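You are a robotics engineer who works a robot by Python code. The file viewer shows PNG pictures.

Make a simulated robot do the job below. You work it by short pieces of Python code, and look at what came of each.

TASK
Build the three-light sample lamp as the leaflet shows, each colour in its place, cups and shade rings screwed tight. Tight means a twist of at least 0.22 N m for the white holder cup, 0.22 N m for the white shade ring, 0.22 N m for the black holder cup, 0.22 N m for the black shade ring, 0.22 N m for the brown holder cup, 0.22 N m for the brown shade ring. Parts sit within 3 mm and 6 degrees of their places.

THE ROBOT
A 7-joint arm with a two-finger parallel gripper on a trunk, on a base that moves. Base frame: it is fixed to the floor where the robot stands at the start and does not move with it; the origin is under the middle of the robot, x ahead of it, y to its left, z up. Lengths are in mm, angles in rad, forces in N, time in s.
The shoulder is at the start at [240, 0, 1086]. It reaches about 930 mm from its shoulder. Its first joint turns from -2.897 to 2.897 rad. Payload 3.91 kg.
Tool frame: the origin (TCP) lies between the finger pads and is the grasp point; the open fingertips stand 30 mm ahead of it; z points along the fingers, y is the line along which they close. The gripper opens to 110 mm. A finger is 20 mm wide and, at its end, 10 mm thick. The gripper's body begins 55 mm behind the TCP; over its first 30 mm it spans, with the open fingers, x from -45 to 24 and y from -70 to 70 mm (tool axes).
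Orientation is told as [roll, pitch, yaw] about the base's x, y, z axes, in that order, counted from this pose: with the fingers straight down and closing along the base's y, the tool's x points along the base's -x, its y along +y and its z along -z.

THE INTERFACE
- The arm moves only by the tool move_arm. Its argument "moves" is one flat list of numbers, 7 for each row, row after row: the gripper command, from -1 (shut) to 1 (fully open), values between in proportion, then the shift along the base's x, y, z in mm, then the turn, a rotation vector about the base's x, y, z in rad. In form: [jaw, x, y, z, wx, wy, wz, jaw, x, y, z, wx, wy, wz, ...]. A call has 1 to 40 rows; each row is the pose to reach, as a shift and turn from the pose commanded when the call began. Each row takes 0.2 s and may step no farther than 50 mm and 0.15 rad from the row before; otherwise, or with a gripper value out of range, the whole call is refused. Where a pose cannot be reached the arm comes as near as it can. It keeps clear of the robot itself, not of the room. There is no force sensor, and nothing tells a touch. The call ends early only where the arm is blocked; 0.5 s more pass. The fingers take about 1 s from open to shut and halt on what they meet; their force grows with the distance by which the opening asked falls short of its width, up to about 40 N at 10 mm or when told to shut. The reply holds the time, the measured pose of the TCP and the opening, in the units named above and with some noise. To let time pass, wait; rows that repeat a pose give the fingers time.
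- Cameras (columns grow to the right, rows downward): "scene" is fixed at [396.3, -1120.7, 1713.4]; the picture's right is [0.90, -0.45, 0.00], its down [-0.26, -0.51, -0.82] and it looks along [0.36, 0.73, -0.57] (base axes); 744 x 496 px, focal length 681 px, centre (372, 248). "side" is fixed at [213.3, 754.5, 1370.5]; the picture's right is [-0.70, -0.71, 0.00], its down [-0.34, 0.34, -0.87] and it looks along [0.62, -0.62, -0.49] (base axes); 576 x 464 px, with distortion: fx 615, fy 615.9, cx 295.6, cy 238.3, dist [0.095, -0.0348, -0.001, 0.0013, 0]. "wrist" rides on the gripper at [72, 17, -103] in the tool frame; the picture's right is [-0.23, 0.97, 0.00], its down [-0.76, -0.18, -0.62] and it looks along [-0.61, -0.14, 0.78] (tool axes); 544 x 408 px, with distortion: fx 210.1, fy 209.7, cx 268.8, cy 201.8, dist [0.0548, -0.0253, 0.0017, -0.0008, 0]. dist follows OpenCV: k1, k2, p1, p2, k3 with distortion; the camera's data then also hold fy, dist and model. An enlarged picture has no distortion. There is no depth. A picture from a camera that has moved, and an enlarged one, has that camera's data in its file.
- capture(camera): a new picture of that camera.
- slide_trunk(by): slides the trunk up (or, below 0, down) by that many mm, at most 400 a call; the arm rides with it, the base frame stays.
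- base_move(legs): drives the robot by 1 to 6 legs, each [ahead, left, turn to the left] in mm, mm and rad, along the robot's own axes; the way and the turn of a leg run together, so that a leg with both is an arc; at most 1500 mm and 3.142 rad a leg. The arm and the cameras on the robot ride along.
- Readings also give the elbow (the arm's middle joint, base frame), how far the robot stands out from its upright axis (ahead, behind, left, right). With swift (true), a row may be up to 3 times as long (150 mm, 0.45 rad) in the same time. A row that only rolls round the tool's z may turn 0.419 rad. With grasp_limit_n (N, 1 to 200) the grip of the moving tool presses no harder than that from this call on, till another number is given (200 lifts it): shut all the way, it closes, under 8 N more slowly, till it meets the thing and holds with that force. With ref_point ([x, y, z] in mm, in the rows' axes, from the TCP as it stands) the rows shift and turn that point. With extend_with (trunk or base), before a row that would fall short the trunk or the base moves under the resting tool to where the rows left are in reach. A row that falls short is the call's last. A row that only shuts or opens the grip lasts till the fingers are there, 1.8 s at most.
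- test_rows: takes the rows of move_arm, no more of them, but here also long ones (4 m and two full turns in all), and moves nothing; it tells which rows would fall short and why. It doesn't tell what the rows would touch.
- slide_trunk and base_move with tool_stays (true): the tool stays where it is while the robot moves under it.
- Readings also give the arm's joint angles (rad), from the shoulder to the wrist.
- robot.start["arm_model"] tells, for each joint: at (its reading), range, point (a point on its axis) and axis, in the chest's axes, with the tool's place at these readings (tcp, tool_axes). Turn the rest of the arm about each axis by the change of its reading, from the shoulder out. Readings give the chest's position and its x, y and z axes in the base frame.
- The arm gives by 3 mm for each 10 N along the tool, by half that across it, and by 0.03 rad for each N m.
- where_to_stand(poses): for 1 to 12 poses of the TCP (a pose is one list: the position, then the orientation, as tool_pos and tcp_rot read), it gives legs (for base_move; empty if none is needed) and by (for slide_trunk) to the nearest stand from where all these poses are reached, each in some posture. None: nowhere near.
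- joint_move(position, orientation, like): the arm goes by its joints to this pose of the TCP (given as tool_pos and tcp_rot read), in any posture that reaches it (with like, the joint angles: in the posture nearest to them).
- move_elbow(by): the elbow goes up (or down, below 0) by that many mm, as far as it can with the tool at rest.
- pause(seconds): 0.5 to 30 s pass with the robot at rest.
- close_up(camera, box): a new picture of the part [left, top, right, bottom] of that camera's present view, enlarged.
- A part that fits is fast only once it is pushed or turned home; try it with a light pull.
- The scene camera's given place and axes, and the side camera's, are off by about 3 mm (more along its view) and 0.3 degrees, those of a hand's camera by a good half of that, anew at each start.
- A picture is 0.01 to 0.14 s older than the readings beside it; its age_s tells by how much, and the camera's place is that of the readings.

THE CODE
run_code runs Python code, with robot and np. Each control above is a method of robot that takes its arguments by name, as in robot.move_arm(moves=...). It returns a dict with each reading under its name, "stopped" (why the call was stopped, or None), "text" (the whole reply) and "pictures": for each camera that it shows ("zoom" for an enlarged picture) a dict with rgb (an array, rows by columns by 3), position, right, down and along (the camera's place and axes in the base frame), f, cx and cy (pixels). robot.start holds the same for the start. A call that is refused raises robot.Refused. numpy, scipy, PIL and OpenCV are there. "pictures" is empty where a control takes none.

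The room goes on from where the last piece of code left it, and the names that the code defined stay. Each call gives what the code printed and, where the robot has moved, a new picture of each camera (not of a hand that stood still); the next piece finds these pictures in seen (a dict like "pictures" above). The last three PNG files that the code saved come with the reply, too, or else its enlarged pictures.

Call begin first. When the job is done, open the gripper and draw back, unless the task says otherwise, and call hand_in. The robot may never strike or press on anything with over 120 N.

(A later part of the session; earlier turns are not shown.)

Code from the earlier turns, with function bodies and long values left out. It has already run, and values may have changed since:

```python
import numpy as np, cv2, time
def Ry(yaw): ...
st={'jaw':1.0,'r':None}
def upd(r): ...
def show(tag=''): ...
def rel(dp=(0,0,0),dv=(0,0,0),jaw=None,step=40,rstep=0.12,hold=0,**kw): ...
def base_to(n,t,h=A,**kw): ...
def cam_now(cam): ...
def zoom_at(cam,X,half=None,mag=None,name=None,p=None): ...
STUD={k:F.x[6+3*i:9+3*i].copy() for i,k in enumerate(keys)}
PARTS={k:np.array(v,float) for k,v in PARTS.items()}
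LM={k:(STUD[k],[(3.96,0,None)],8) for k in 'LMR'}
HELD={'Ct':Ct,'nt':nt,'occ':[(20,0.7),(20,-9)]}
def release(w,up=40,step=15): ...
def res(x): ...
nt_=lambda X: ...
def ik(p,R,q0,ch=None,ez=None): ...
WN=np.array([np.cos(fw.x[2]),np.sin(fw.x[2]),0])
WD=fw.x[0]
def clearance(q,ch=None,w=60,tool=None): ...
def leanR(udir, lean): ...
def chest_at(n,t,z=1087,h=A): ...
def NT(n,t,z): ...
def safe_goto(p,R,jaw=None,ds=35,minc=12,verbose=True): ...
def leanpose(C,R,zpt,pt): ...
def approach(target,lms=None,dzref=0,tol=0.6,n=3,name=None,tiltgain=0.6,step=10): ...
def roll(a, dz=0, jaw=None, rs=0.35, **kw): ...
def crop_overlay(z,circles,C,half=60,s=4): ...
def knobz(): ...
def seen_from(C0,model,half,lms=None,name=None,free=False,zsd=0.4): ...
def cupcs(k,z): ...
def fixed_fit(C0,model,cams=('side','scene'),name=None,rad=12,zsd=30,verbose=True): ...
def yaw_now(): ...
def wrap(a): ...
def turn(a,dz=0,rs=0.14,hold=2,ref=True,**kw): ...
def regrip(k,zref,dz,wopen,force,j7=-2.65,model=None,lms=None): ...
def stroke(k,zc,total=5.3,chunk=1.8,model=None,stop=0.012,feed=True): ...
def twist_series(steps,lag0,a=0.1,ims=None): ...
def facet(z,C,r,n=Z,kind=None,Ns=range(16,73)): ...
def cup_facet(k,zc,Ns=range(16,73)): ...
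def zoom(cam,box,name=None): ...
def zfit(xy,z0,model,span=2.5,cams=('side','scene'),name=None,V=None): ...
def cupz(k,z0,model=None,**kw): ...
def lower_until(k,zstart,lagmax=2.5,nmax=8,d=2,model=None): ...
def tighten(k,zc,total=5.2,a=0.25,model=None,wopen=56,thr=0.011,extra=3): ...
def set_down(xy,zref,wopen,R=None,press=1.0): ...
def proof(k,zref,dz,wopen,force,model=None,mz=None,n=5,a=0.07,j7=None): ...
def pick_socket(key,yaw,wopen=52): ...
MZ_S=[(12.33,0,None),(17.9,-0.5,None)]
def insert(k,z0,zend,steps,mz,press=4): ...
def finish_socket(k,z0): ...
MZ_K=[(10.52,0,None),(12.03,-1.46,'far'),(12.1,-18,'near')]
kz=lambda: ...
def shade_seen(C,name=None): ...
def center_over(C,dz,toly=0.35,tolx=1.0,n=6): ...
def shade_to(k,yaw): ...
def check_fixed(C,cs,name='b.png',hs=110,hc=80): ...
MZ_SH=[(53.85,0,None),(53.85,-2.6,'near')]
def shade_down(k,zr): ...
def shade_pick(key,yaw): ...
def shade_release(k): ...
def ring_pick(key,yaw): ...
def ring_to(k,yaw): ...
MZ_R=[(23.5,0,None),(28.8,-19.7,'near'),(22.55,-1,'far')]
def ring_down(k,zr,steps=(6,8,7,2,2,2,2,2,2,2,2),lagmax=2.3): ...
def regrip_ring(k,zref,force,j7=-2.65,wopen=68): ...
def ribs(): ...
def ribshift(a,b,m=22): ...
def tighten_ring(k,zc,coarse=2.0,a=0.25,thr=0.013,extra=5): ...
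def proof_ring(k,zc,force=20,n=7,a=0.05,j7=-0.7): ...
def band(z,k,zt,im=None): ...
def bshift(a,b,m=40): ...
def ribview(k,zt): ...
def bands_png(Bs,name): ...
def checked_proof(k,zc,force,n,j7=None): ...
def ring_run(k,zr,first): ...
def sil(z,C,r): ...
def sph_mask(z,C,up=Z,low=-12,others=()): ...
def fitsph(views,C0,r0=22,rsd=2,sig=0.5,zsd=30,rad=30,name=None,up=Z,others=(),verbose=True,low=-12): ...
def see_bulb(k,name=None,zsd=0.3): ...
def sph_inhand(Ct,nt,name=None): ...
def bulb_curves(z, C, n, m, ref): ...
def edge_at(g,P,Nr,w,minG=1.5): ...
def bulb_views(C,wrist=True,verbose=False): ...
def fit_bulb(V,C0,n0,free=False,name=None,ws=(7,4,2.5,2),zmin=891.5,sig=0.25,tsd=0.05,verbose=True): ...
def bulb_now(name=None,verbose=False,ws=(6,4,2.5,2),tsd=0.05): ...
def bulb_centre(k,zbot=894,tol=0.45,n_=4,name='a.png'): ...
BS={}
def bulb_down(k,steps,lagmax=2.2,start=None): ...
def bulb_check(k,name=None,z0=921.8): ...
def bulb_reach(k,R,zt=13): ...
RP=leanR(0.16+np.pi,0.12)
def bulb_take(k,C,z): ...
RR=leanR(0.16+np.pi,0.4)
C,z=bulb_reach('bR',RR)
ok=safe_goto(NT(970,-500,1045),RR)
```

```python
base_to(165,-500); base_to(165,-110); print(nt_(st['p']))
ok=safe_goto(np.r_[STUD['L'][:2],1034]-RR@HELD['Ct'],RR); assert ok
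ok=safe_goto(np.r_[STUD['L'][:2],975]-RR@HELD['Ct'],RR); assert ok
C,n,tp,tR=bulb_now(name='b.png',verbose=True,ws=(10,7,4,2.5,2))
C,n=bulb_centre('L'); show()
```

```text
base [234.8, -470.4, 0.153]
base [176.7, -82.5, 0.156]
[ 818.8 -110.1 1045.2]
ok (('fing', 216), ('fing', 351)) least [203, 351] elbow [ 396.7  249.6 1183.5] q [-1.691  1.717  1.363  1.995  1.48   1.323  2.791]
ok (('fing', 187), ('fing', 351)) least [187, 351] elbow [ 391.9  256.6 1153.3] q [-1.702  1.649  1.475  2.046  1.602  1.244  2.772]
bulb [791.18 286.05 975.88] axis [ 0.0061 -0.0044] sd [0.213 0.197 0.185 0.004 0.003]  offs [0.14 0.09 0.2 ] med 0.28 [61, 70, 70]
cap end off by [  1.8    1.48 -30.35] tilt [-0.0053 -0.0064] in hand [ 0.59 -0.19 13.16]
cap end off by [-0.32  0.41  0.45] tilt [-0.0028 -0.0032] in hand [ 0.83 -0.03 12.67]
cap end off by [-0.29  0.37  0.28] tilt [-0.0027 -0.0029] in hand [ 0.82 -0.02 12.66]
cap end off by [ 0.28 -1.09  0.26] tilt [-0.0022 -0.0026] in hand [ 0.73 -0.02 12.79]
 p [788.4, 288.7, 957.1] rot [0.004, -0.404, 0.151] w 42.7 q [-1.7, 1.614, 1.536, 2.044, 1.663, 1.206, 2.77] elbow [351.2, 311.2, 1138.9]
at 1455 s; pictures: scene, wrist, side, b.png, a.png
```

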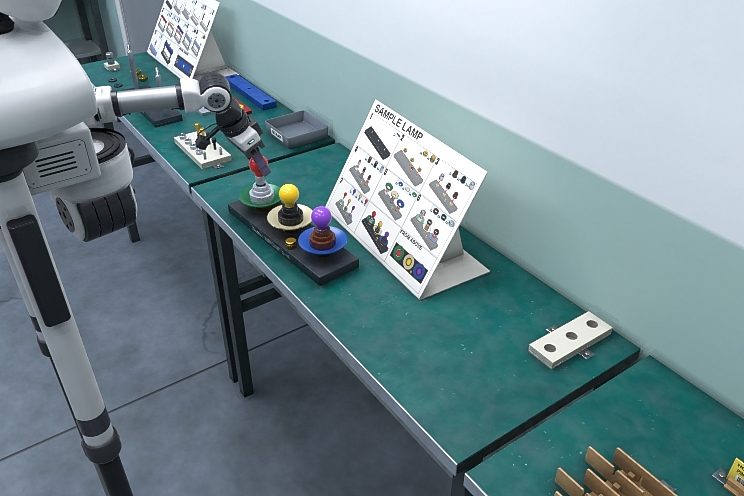

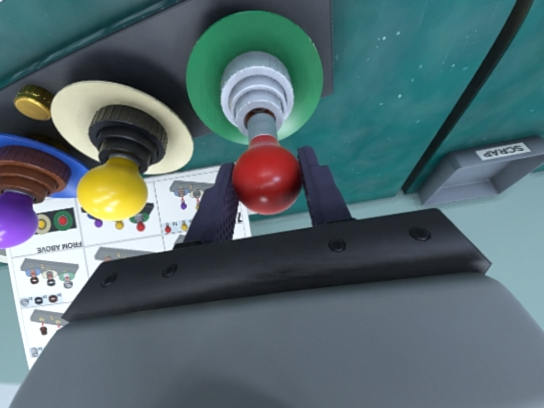

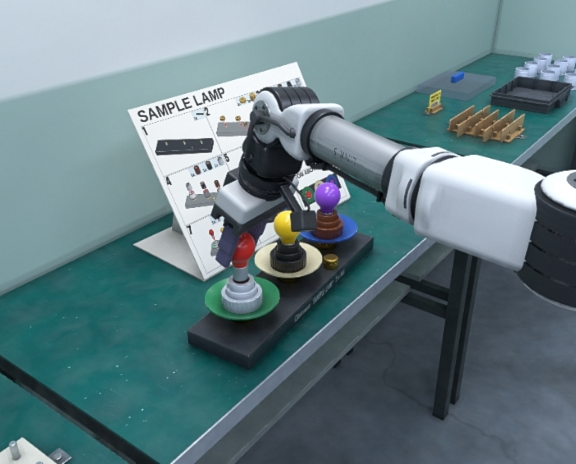

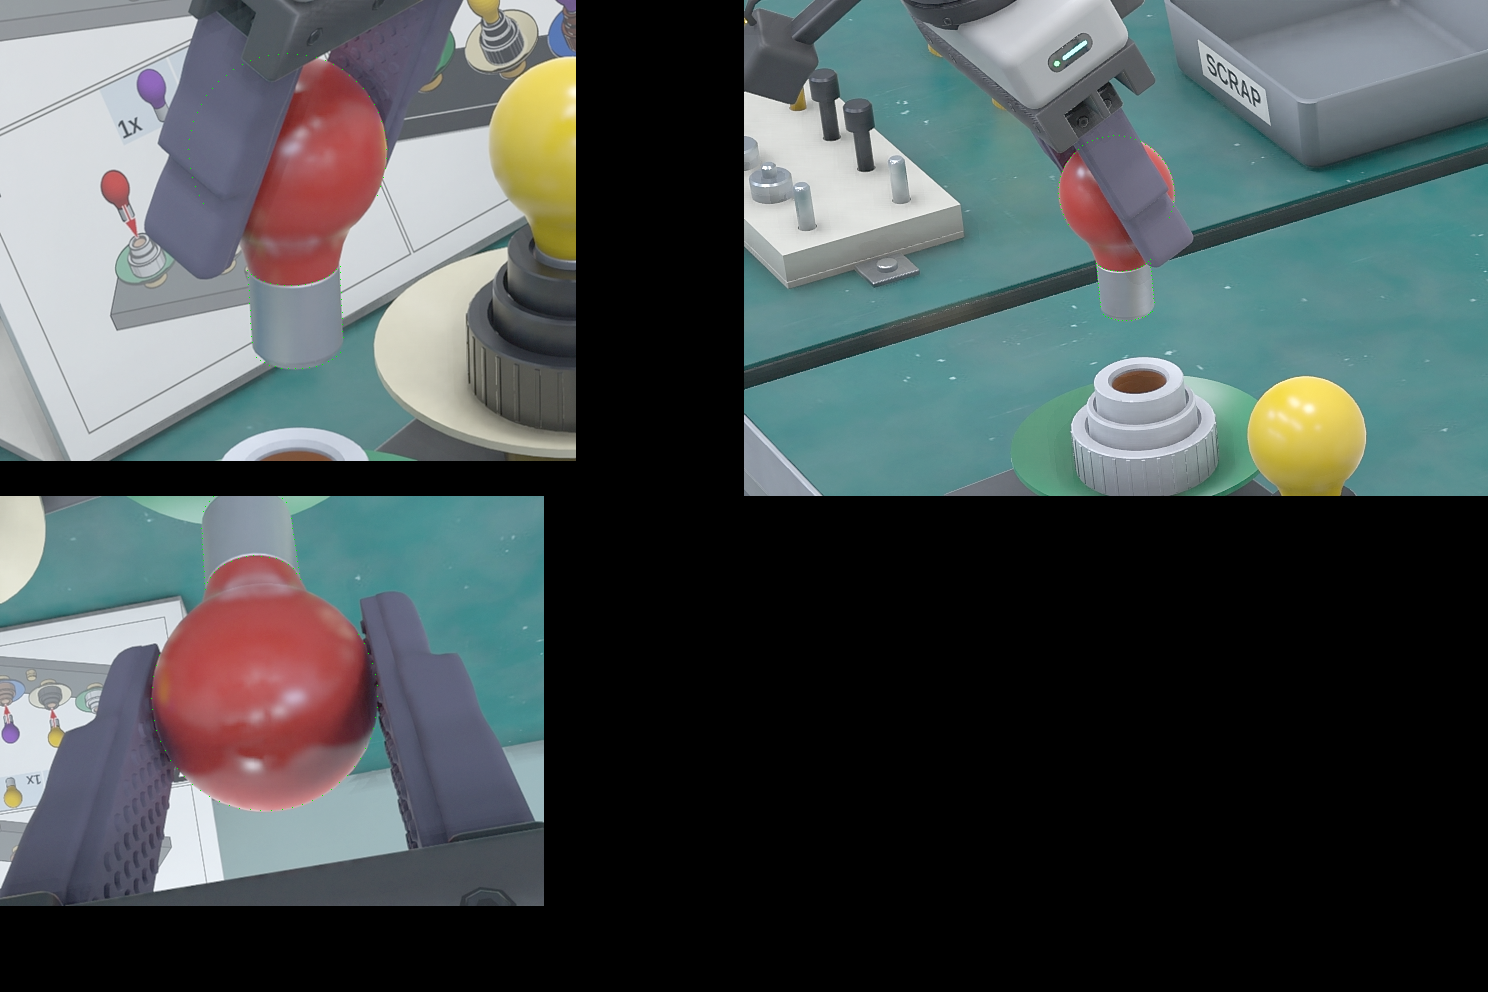

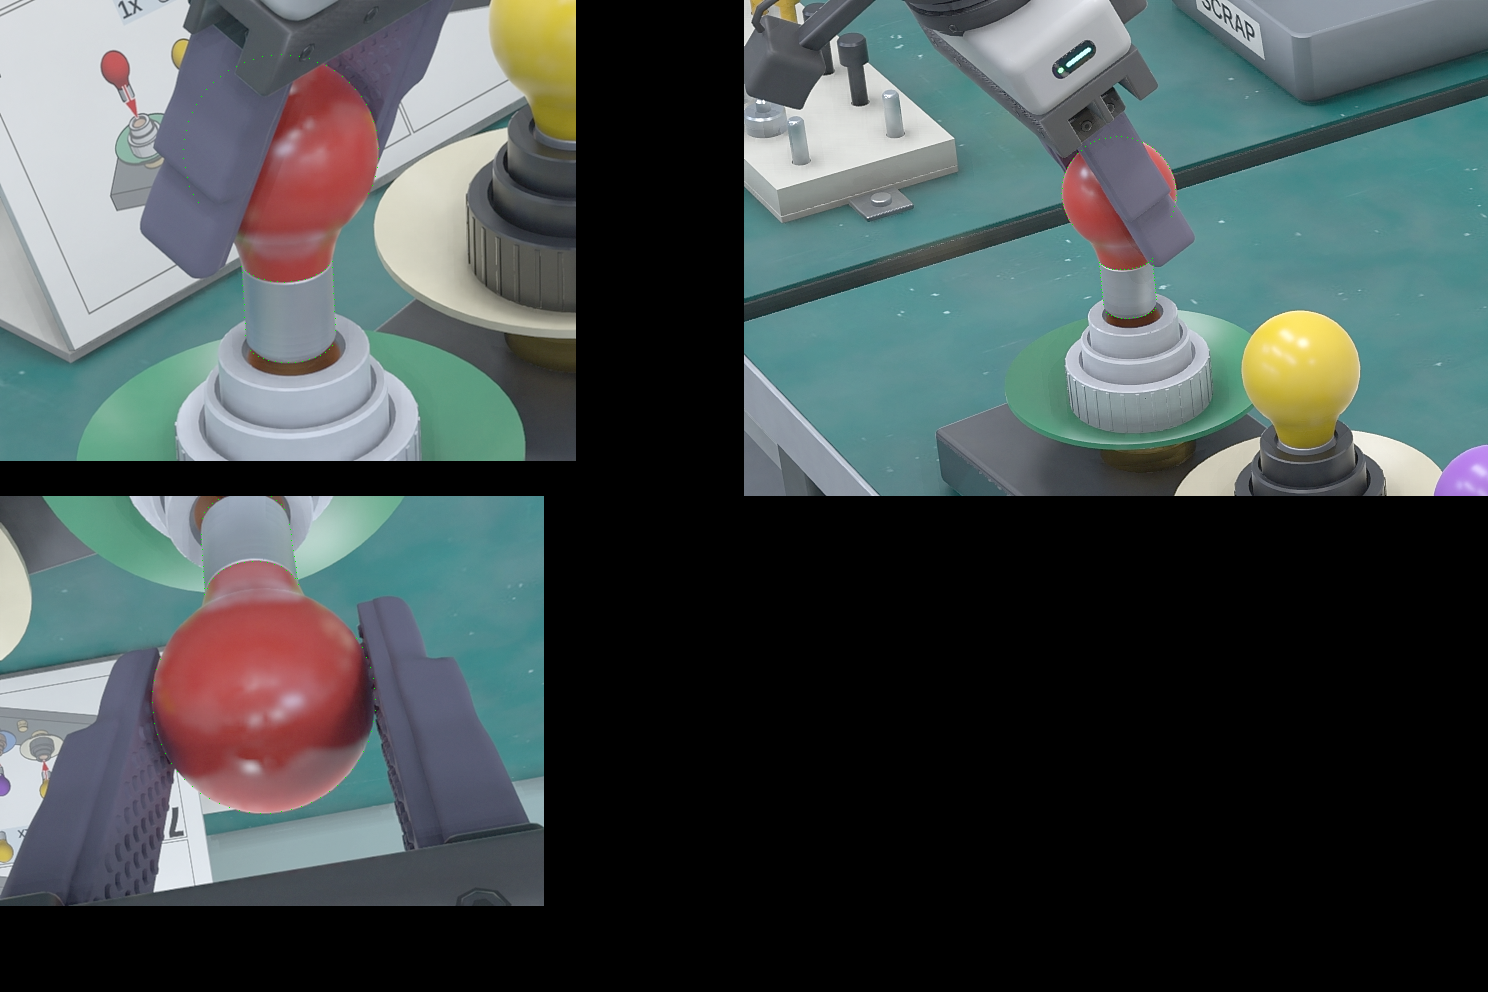

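```python
rel([0.15,-0.55,-1.0],hold=2)
C,n,tp,tR=bulb_now(name='a.png'); B=C-51.5*n; e=np.r_[STUD['L'][:2],894]-B; print(np.round(e,2),np.round(n[:2],4))
if np.linalg.norm(e[:2])>0.8:
    rel(np.r_[e[:2]*0.4,0],hold=2); C,n,tp,tR=bulb_now(name='a.png'); B=C-51.5*n; e=np.r_[STUD['L'][:2],894]-B; print(np.round(e,2),np.round(n[:2],4))
if np.linalg.norm(e[:2])<0.9:
    C=bulb_down('L',(3,3,4,4),start=C[2],lagmax=2.0); show()
```

```text
[ 0.72 -0.16  0.35] [ 0.0029 -0.0023]
  cmd 942.2 globe [ -0.34   0.13 942.  ] tilt [ 0.005 -0.004] lag -0.2 in hand [ 0.6 -0.1 13.4] w 42.7
  cmd 939.2 globe [ -0.17   0.26 938.31] tilt [ 0.004 -0.004] lag -0.8 in hand [ 0.9  0.  12.6] w 42.7
  cmd 935.2 globe [ -0.15   0.32 934.77] tilt [ 0.003 -0.002] lag -0.4 in hand [ 0.8  0.  12.7] w 42.7
no landmark
  cmd 931.2 globe [  0.11   0.43 930.93] tilt [ 0.006 -0.002] lag -0.2 in hand [ 0.9 -0.3 12.9] w 42.7
 p [788.5, 288.4, 943.5] rot [0.005, -0.404, 0.155] w 42.7 q [-1.698, 1.599, 1.566, 2.047, 1.693, 1.189, 2.765] elbow [351.4, 312.5, 1134.2]
at 1460 s; pictures: scene, wrist, side, a.png
```

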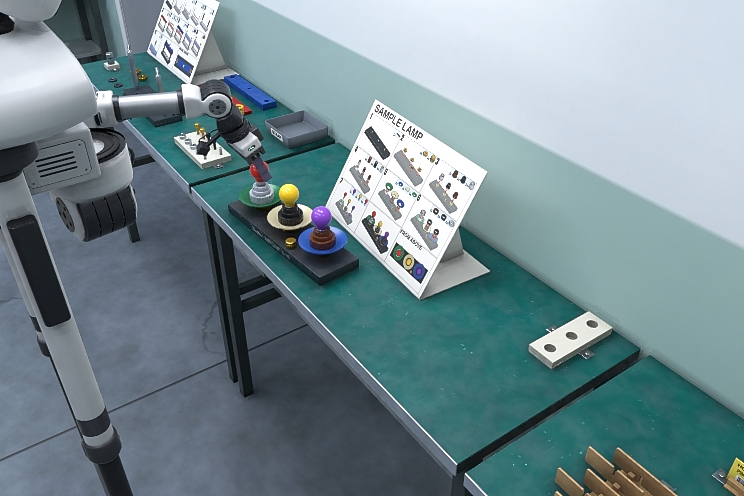

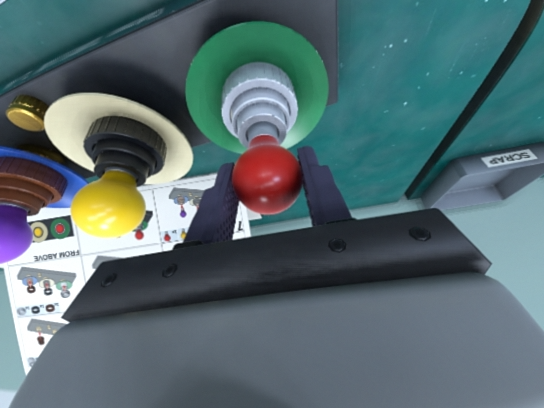

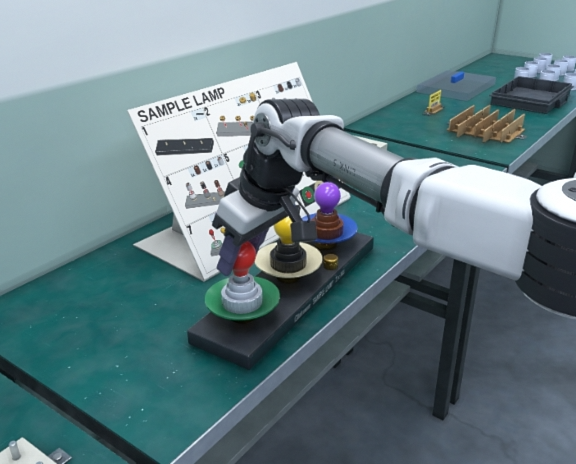

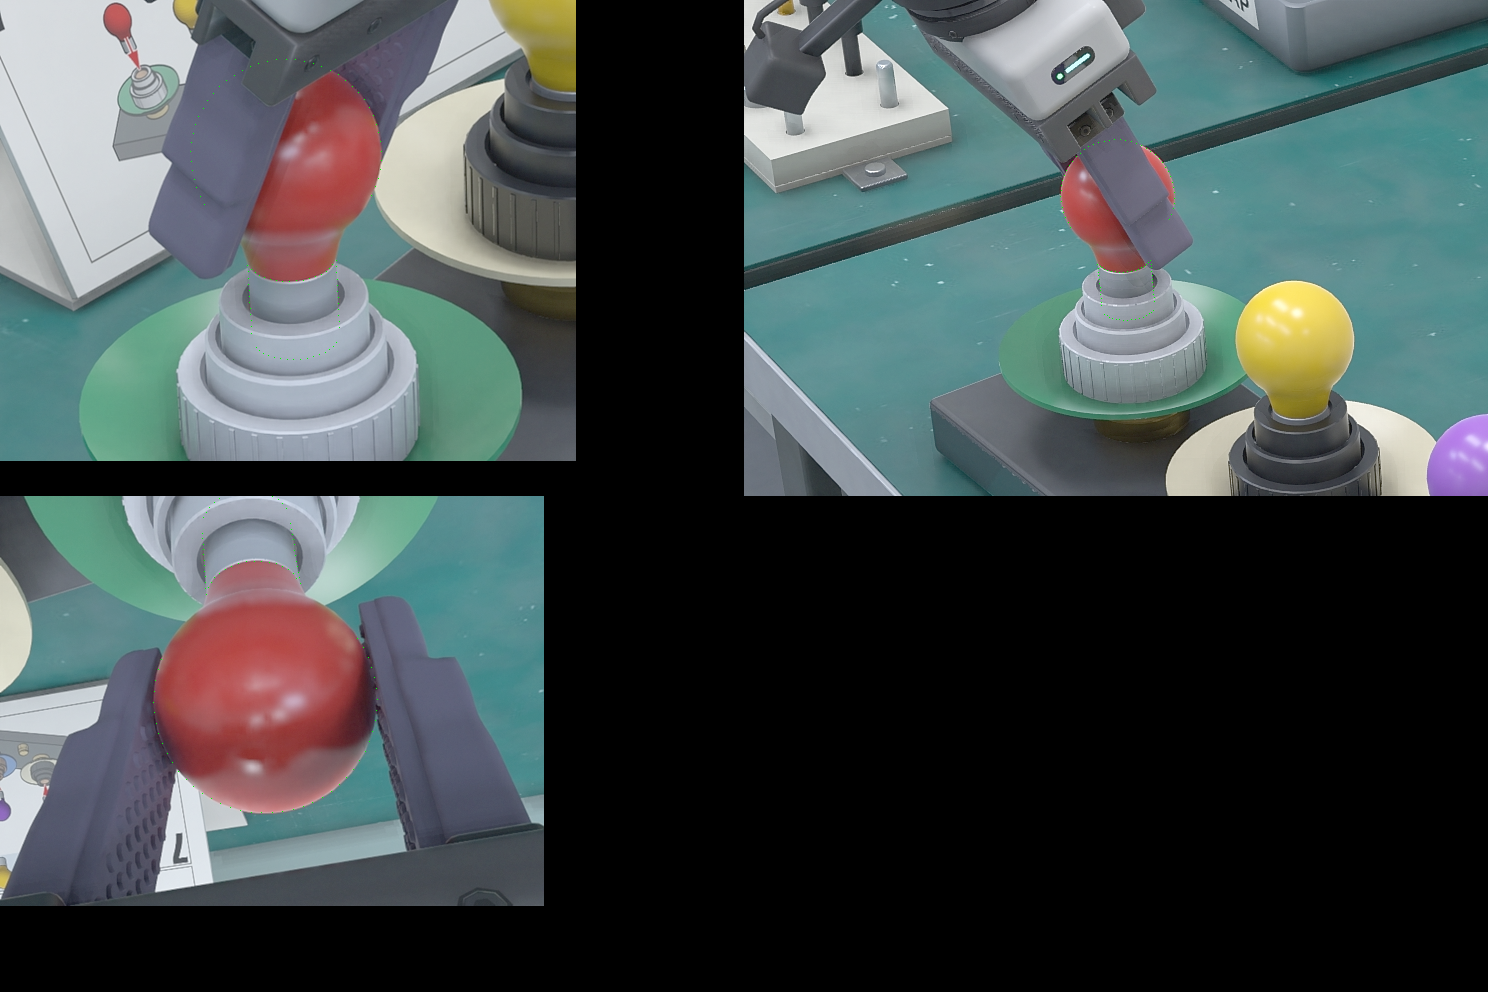

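```python
C=bulb_down('L',(3,2,2,2,1.5,1.5,1.0,1.0),lagmax=2.6); show()
if C[2]<922.7:
    lag=C[2]-BS['cmd']; C=bulb_down('L',(-lag,-1.5,-1.3),lagmax=9)
```

```text
cmd 928.2 globe [  0.28   0.02 927.3 ] tilt [ 0.001 -0.002] lag -0.9 in hand [ 1.1  0.  12.2] w 42.7
  cmd 926.2 globe [  0.22   0.09 926.11] tilt [ 0.003 -0.002] lag -0.0 in hand [ 0.9  0.  12.6] w 42.7
  cmd 924.2 globe [  0.13   0.17 923.83] tilt [ 0.004 -0.002] lag -0.3 in hand [ 0.8 -0.  12.8] w 42.7
  cmd 922.2 globe [ -0.14  -0.6  921.21] tilt [ 0.001 -0.002] lag -0.9 in hand [ 1.   0.  12.4] w 42.7
  cmd 920.7 globe [  0.14   0.02 921.51] tilt [-0.005 -0.001] lag 0.9 in hand [ 1.1  0.  12.3] w 42.7
  cmd 919.2 globe [  0.13   0.02 921.52] tilt [-0.006 -0.001] lag 2.4 in hand [ 1.1  0.  12.3] w 42.7
  cmd 918.2 globe [  0.03   0.06 921.68] tilt [-0.004 -0.001] lag 3.5 in hand [ 0.9 -0.  12.6] w 42.7
 p [788.8, 288.8, 933.7] rot [0.002, -0.406, 0.154] w 42.7 q [-1.7, 1.587, 1.585, 2.049, 1.712, 1.173, 2.763] elbow [348.3, 310.3, 1128.1]
  cmd 921.7 globe [  0.02   0.11 921.86] tilt [ 0.004 -0.002] lag 0.2 in hand [ 0.6 -0.1 13.2] w 42.7
  cmd 923.2 globe [  0.17   0.06 921.74] tilt [ 0.006 -0.003] lag -1.4 in hand [ 0.7 -0.1 12.9] w 42.7
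  cmd 924.5 globe [  0.23   0.11 921.75] tilt [ 0.008 -0.002] lag -2.7 in hand [ 0.7 -0.1 12.9] w 42.7
at 1468 s; pictures: scene, wrist, side, a.png
```

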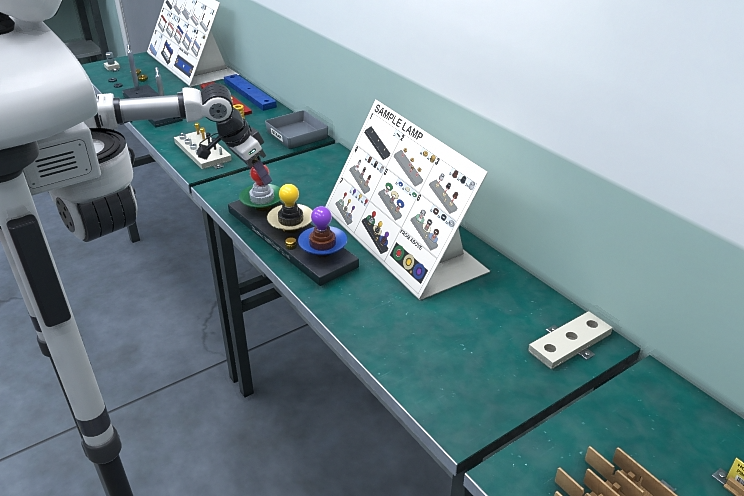

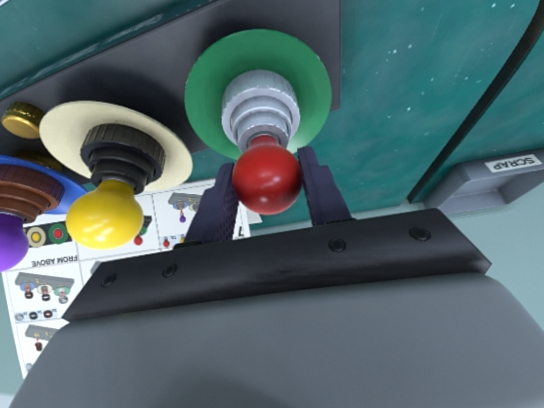

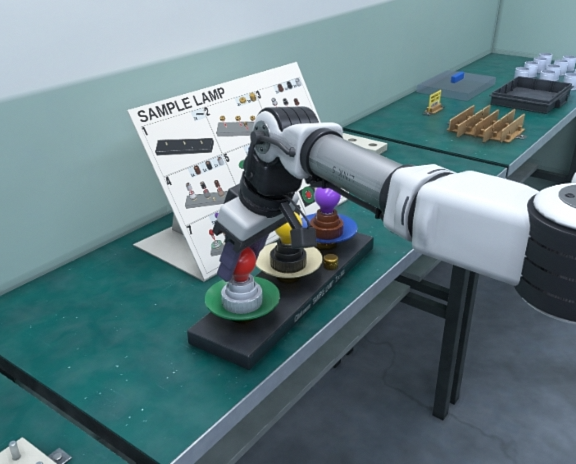

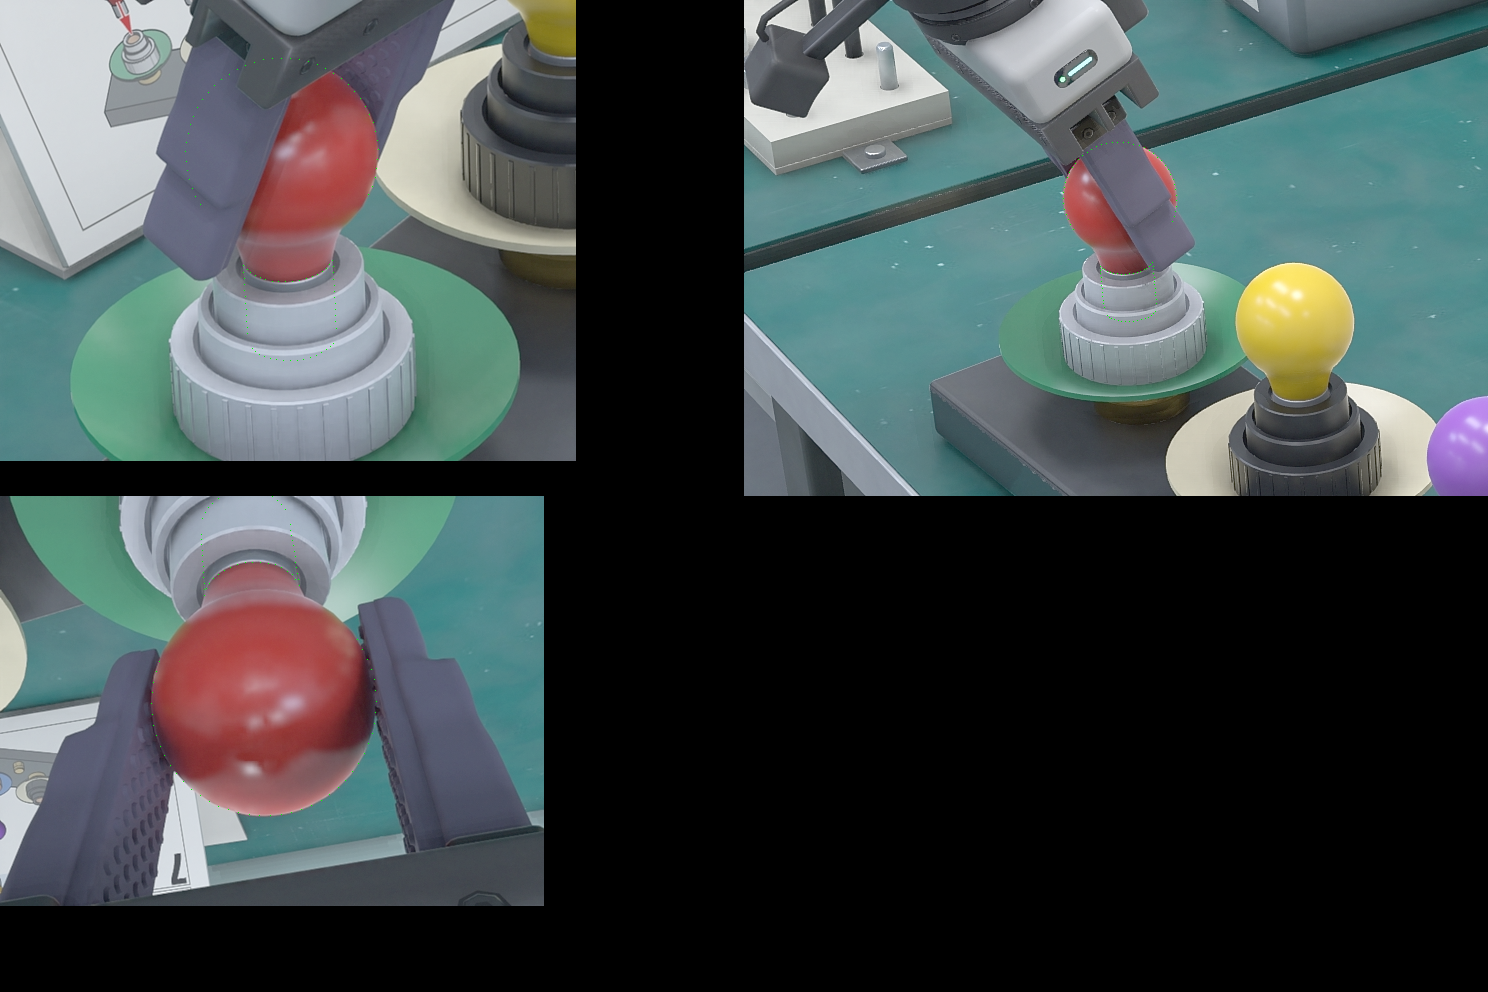

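```python
rel([0,0,-2.8],step=1.5,hold=2)
release(70,up=105); show()
ok=safe_goto(NT(760,20,1060),leanR(0.16+np.pi,0.1)); assert ok
ok=safe_goto(NT(740,-200,1060),Ry(0.16)); assert ok
for k in 'LMR':
    bulb_check(k)
    print('   ring',round(zfit(STUD[k][:2],871.2,MZ_R),2),'socket',round(zfit(STUD[k][:2],891,MZ_S),2),'shade',round(zfit(STUD[k][:2],862.4,MZ_SH),2))
print('knob',round(zfit(np.array([793.8,95.5]),846,MZ_K),2))
zoom('side',[180,165,390,370],'a.png'); zoom('scene',[215,150,385,290],'b.png'); zoom('side',[250,150,350,230],'c.png')
```

```text
p [789.4, 289.1, 1039.4] rot [0.004, -0.402, 0.154] w 69.8 q [-1.693, 1.717, 1.384, 2.002, 1.496, 1.299, 2.796] elbow [349.5, 305.6, 1180.2]
ok (('fing', 270), ('j6', 390)) least [221, 358] elbow [ 447.4  232.5 1249.9] q [-1.534  1.897  1.306  2.225  1.222  1.499  2.4  ]
ok (('fing', 280), ('j6', 386)) least [272, 385] elbow [ 633.4  145.8 1250.3] q [-0.923  1.902  1.286  2.241  1.138  1.574  1.766]
L globe [  0.16   0.32 921.81] tilt [ 0.006 -0.002]
   ring 871.22 socket 891.02 shade 862.18
M globe [ -0.19   0.02 921.92] tilt [ 0.005 -0.005]
   ring 871.18 socket 890.98 shade 862.3
R globe [ -0.45  -0.13 921.89] tilt [ 0.008 -0.004]
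   ring 871.02 socket 890.78 shade 862.42
knob 846.1
at 1483 s; pictures: scene, wrist, side, a.png, b.png, c.png
```

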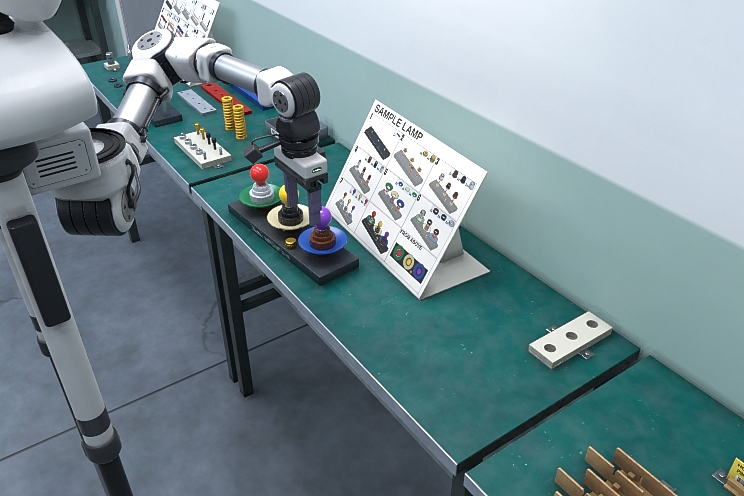

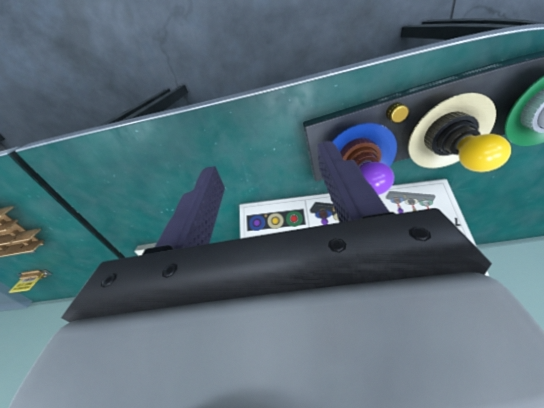

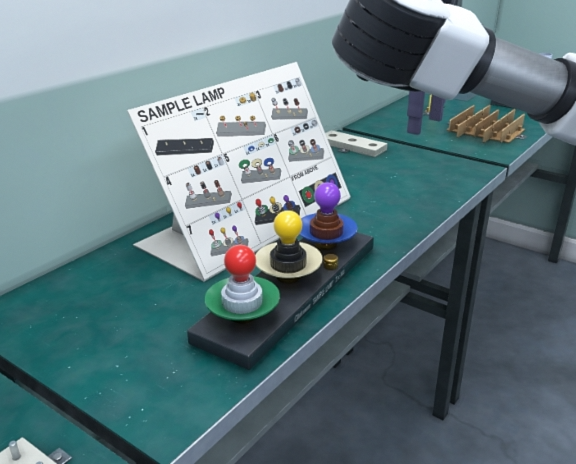

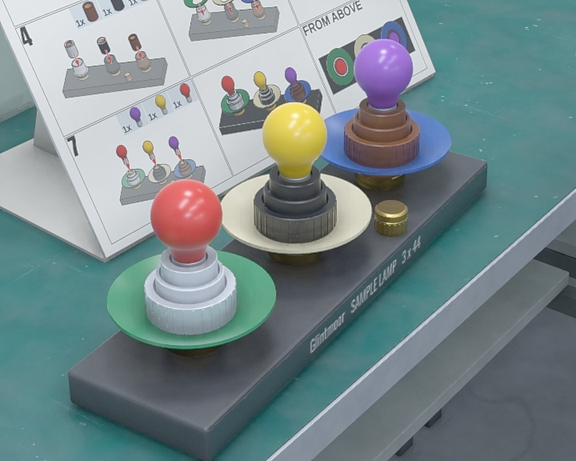

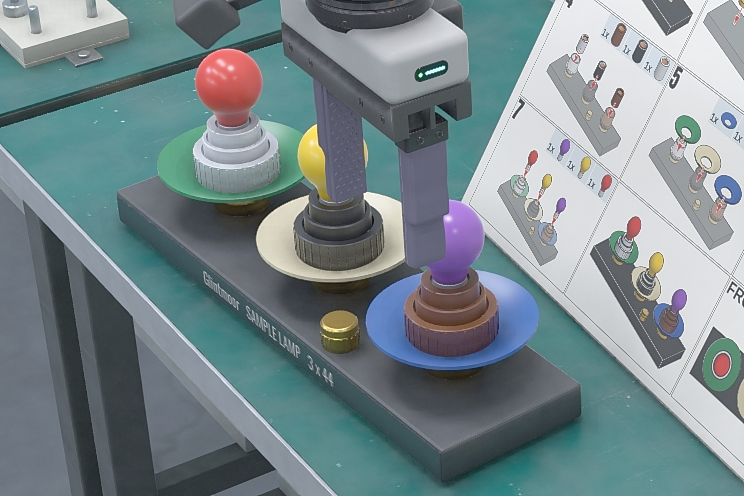

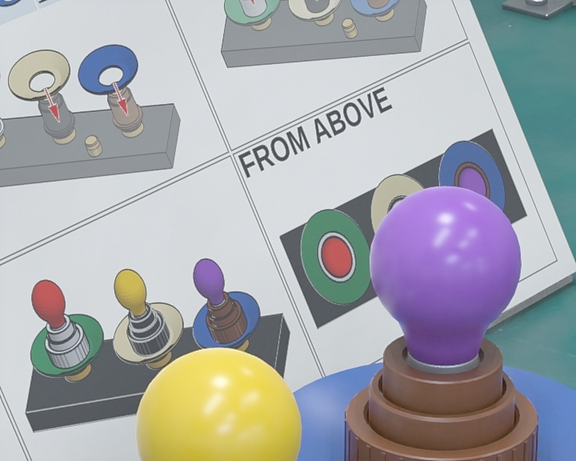

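```python
ok=safe_goto(NT(850,-90,1050),leanR(0.16+np.pi,0.45),jaw=1); assert ok
show()
p=cam_now('wrist')
zoom_at('wrist',NT(985,-100,860),mag=4,name='a.png',p=p)
zoom_at('wrist',NT(839,20,880),mag=1.8,name='b.png',p=p)
```

```text
ok (('fing', 176), ('fing', 324)) least [176, 324] elbow [ 558.8  207.5 1215.6] q [-1.197  1.808  1.347  2.251  1.646  1.393  2.019]
 p [853.6, 33.4, 1048.5] rot [0.007, -0.444, 0.161] w 109.9 q [-1.197, 1.808, 1.347, 2.251, 1.646, 1.393, 2.019] elbow [523.2, 285.5, 1215.6]
at 1487 s; pictures: scene, wrist, side, a.png, b.png
```

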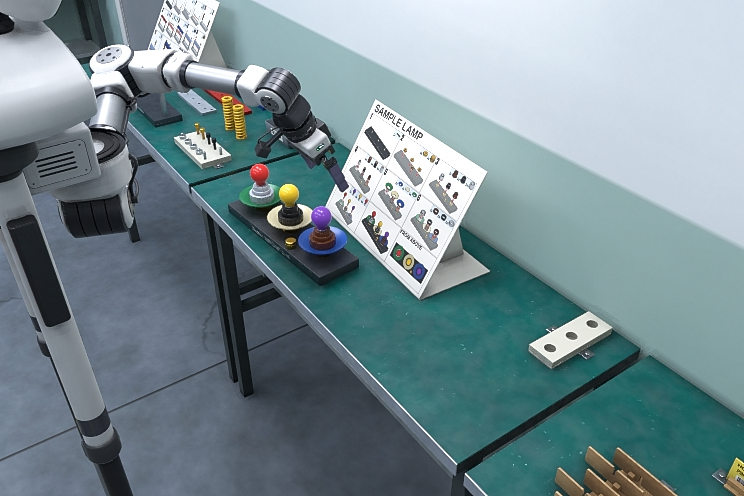

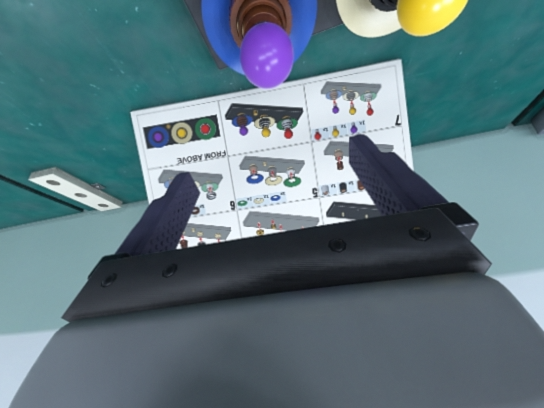

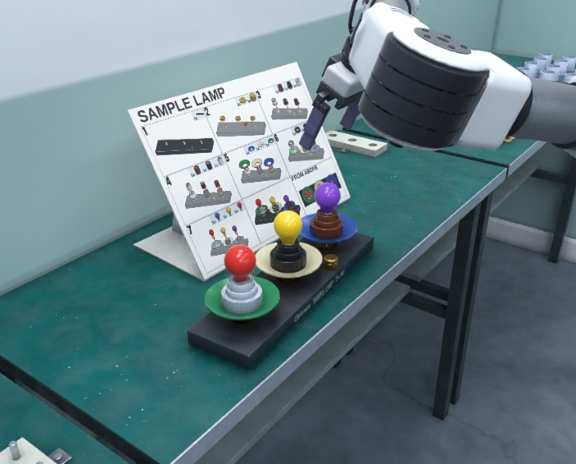

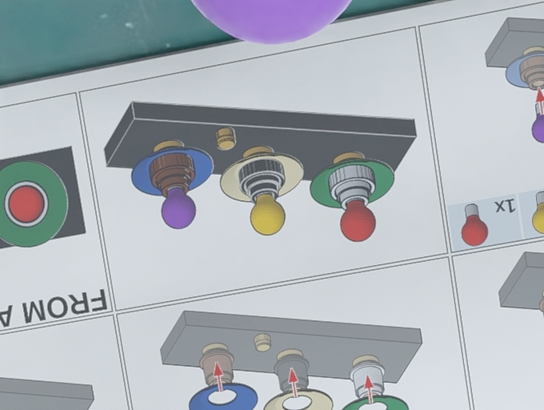

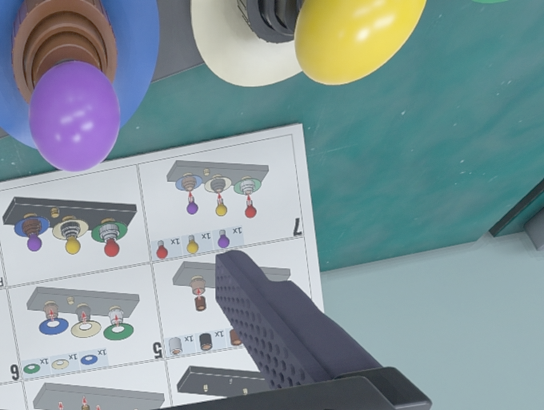

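```python
ok=safe_goto(NT(770,-150,1080),leanR(0.16+np.pi,0.1),jaw=1); assert ok
base_to(40,-110); upd(robot.pause(seconds=3)); show(); print(nt_(st['p']))
for k in 'LMR':
    bulb_check(k)
    print('   ring',round(zfit(STUD[k][:2],871.2,MZ_R),2),'socket',round(zfit(STUD[k][:2],891,MZ_S),2),'shade',round(zfit(STUD[k][:2],862.4,MZ_SH),2))
print('knob',round(zfit(np.array([793.8,95.5]),846,MZ_K),2))
zoom('side',[180,165,390,370],'a.png'); zoom('scene',[215,150,385,290],'b.png')
```

```text
ok (('fing', 264), ('j6', 377)) least [205, 348] elbow [ 598.6  176.9 1251.6] q [-1.061  1.894  1.234  2.222  1.208  1.588  1.911]
base [55.7, -102.6, 0.152]
 p [661.5, -58.4, 1079.5] rot [-0.005, -0.103, 0.161] w 109.9 q [-1.063, 1.894, 1.234, 2.222, 1.208, 1.588, 1.911] elbow [441.3, 240.2, 1248.2]
[ 646.3 -152.7 1079.5]
L globe [  0.24   0.2  921.68] tilt [ 0.011 -0.008]
   ring 871.18 socket 891.02 shade 862.18
M globe [ -0.14  -0.02 921.88] tilt [ 0.004 -0.003]
   ring 871.18 socket 890.98 shade 862.3
R globe [ -0.54  -0.05 921.93] tilt [ 0.005 -0.001]
   ring 871.02 socket 890.78 shade 862.42
knob 846.06
at 1494 s; pictures: scene, wrist, side, a.png, b.png
```

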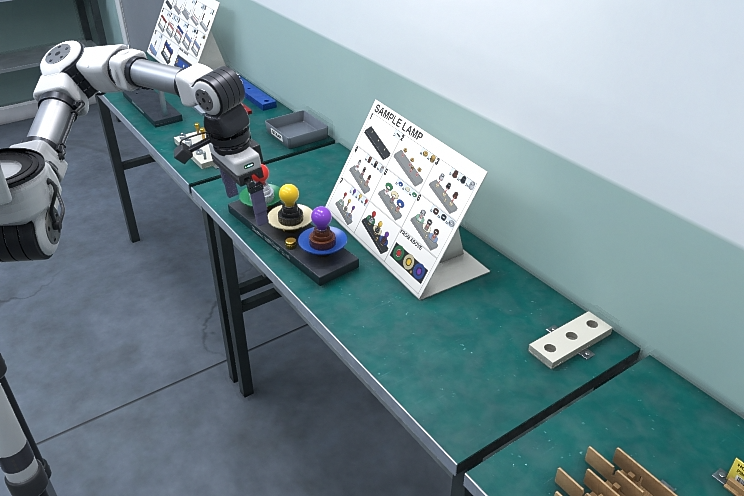

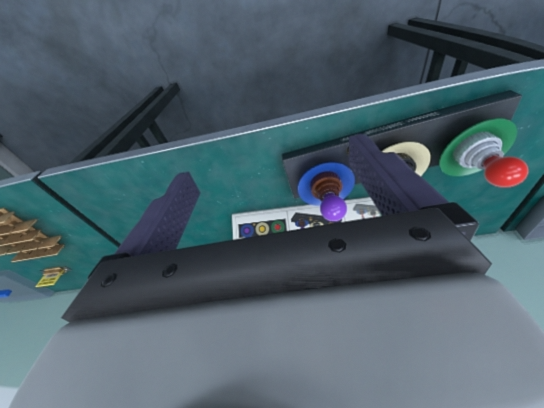

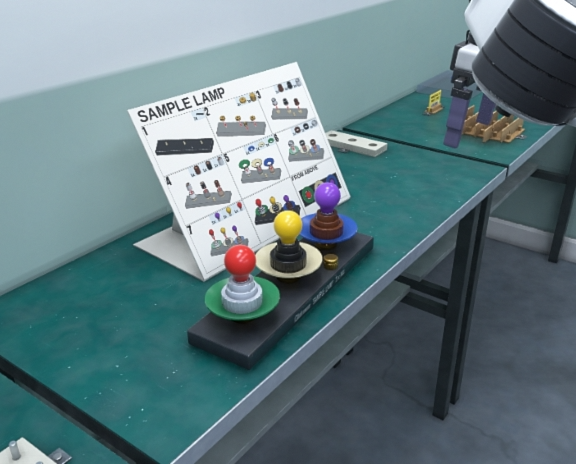

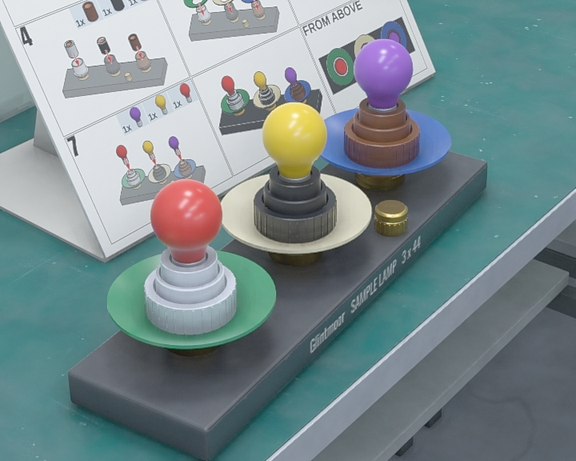

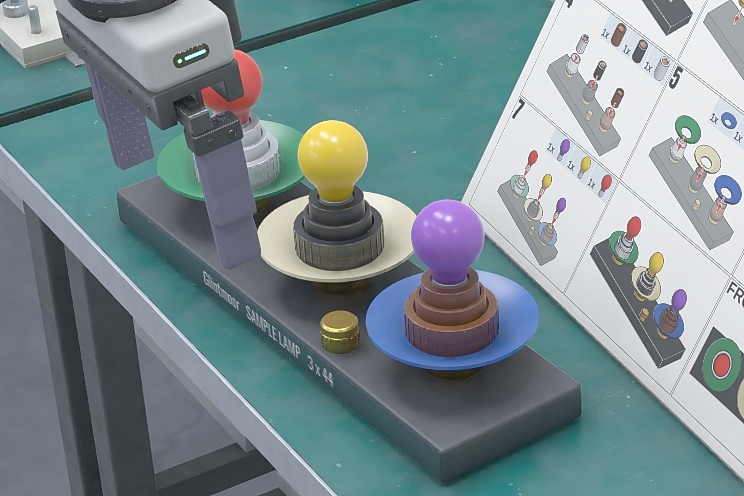

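Request:
hand_in()

```text
Handed in.
```

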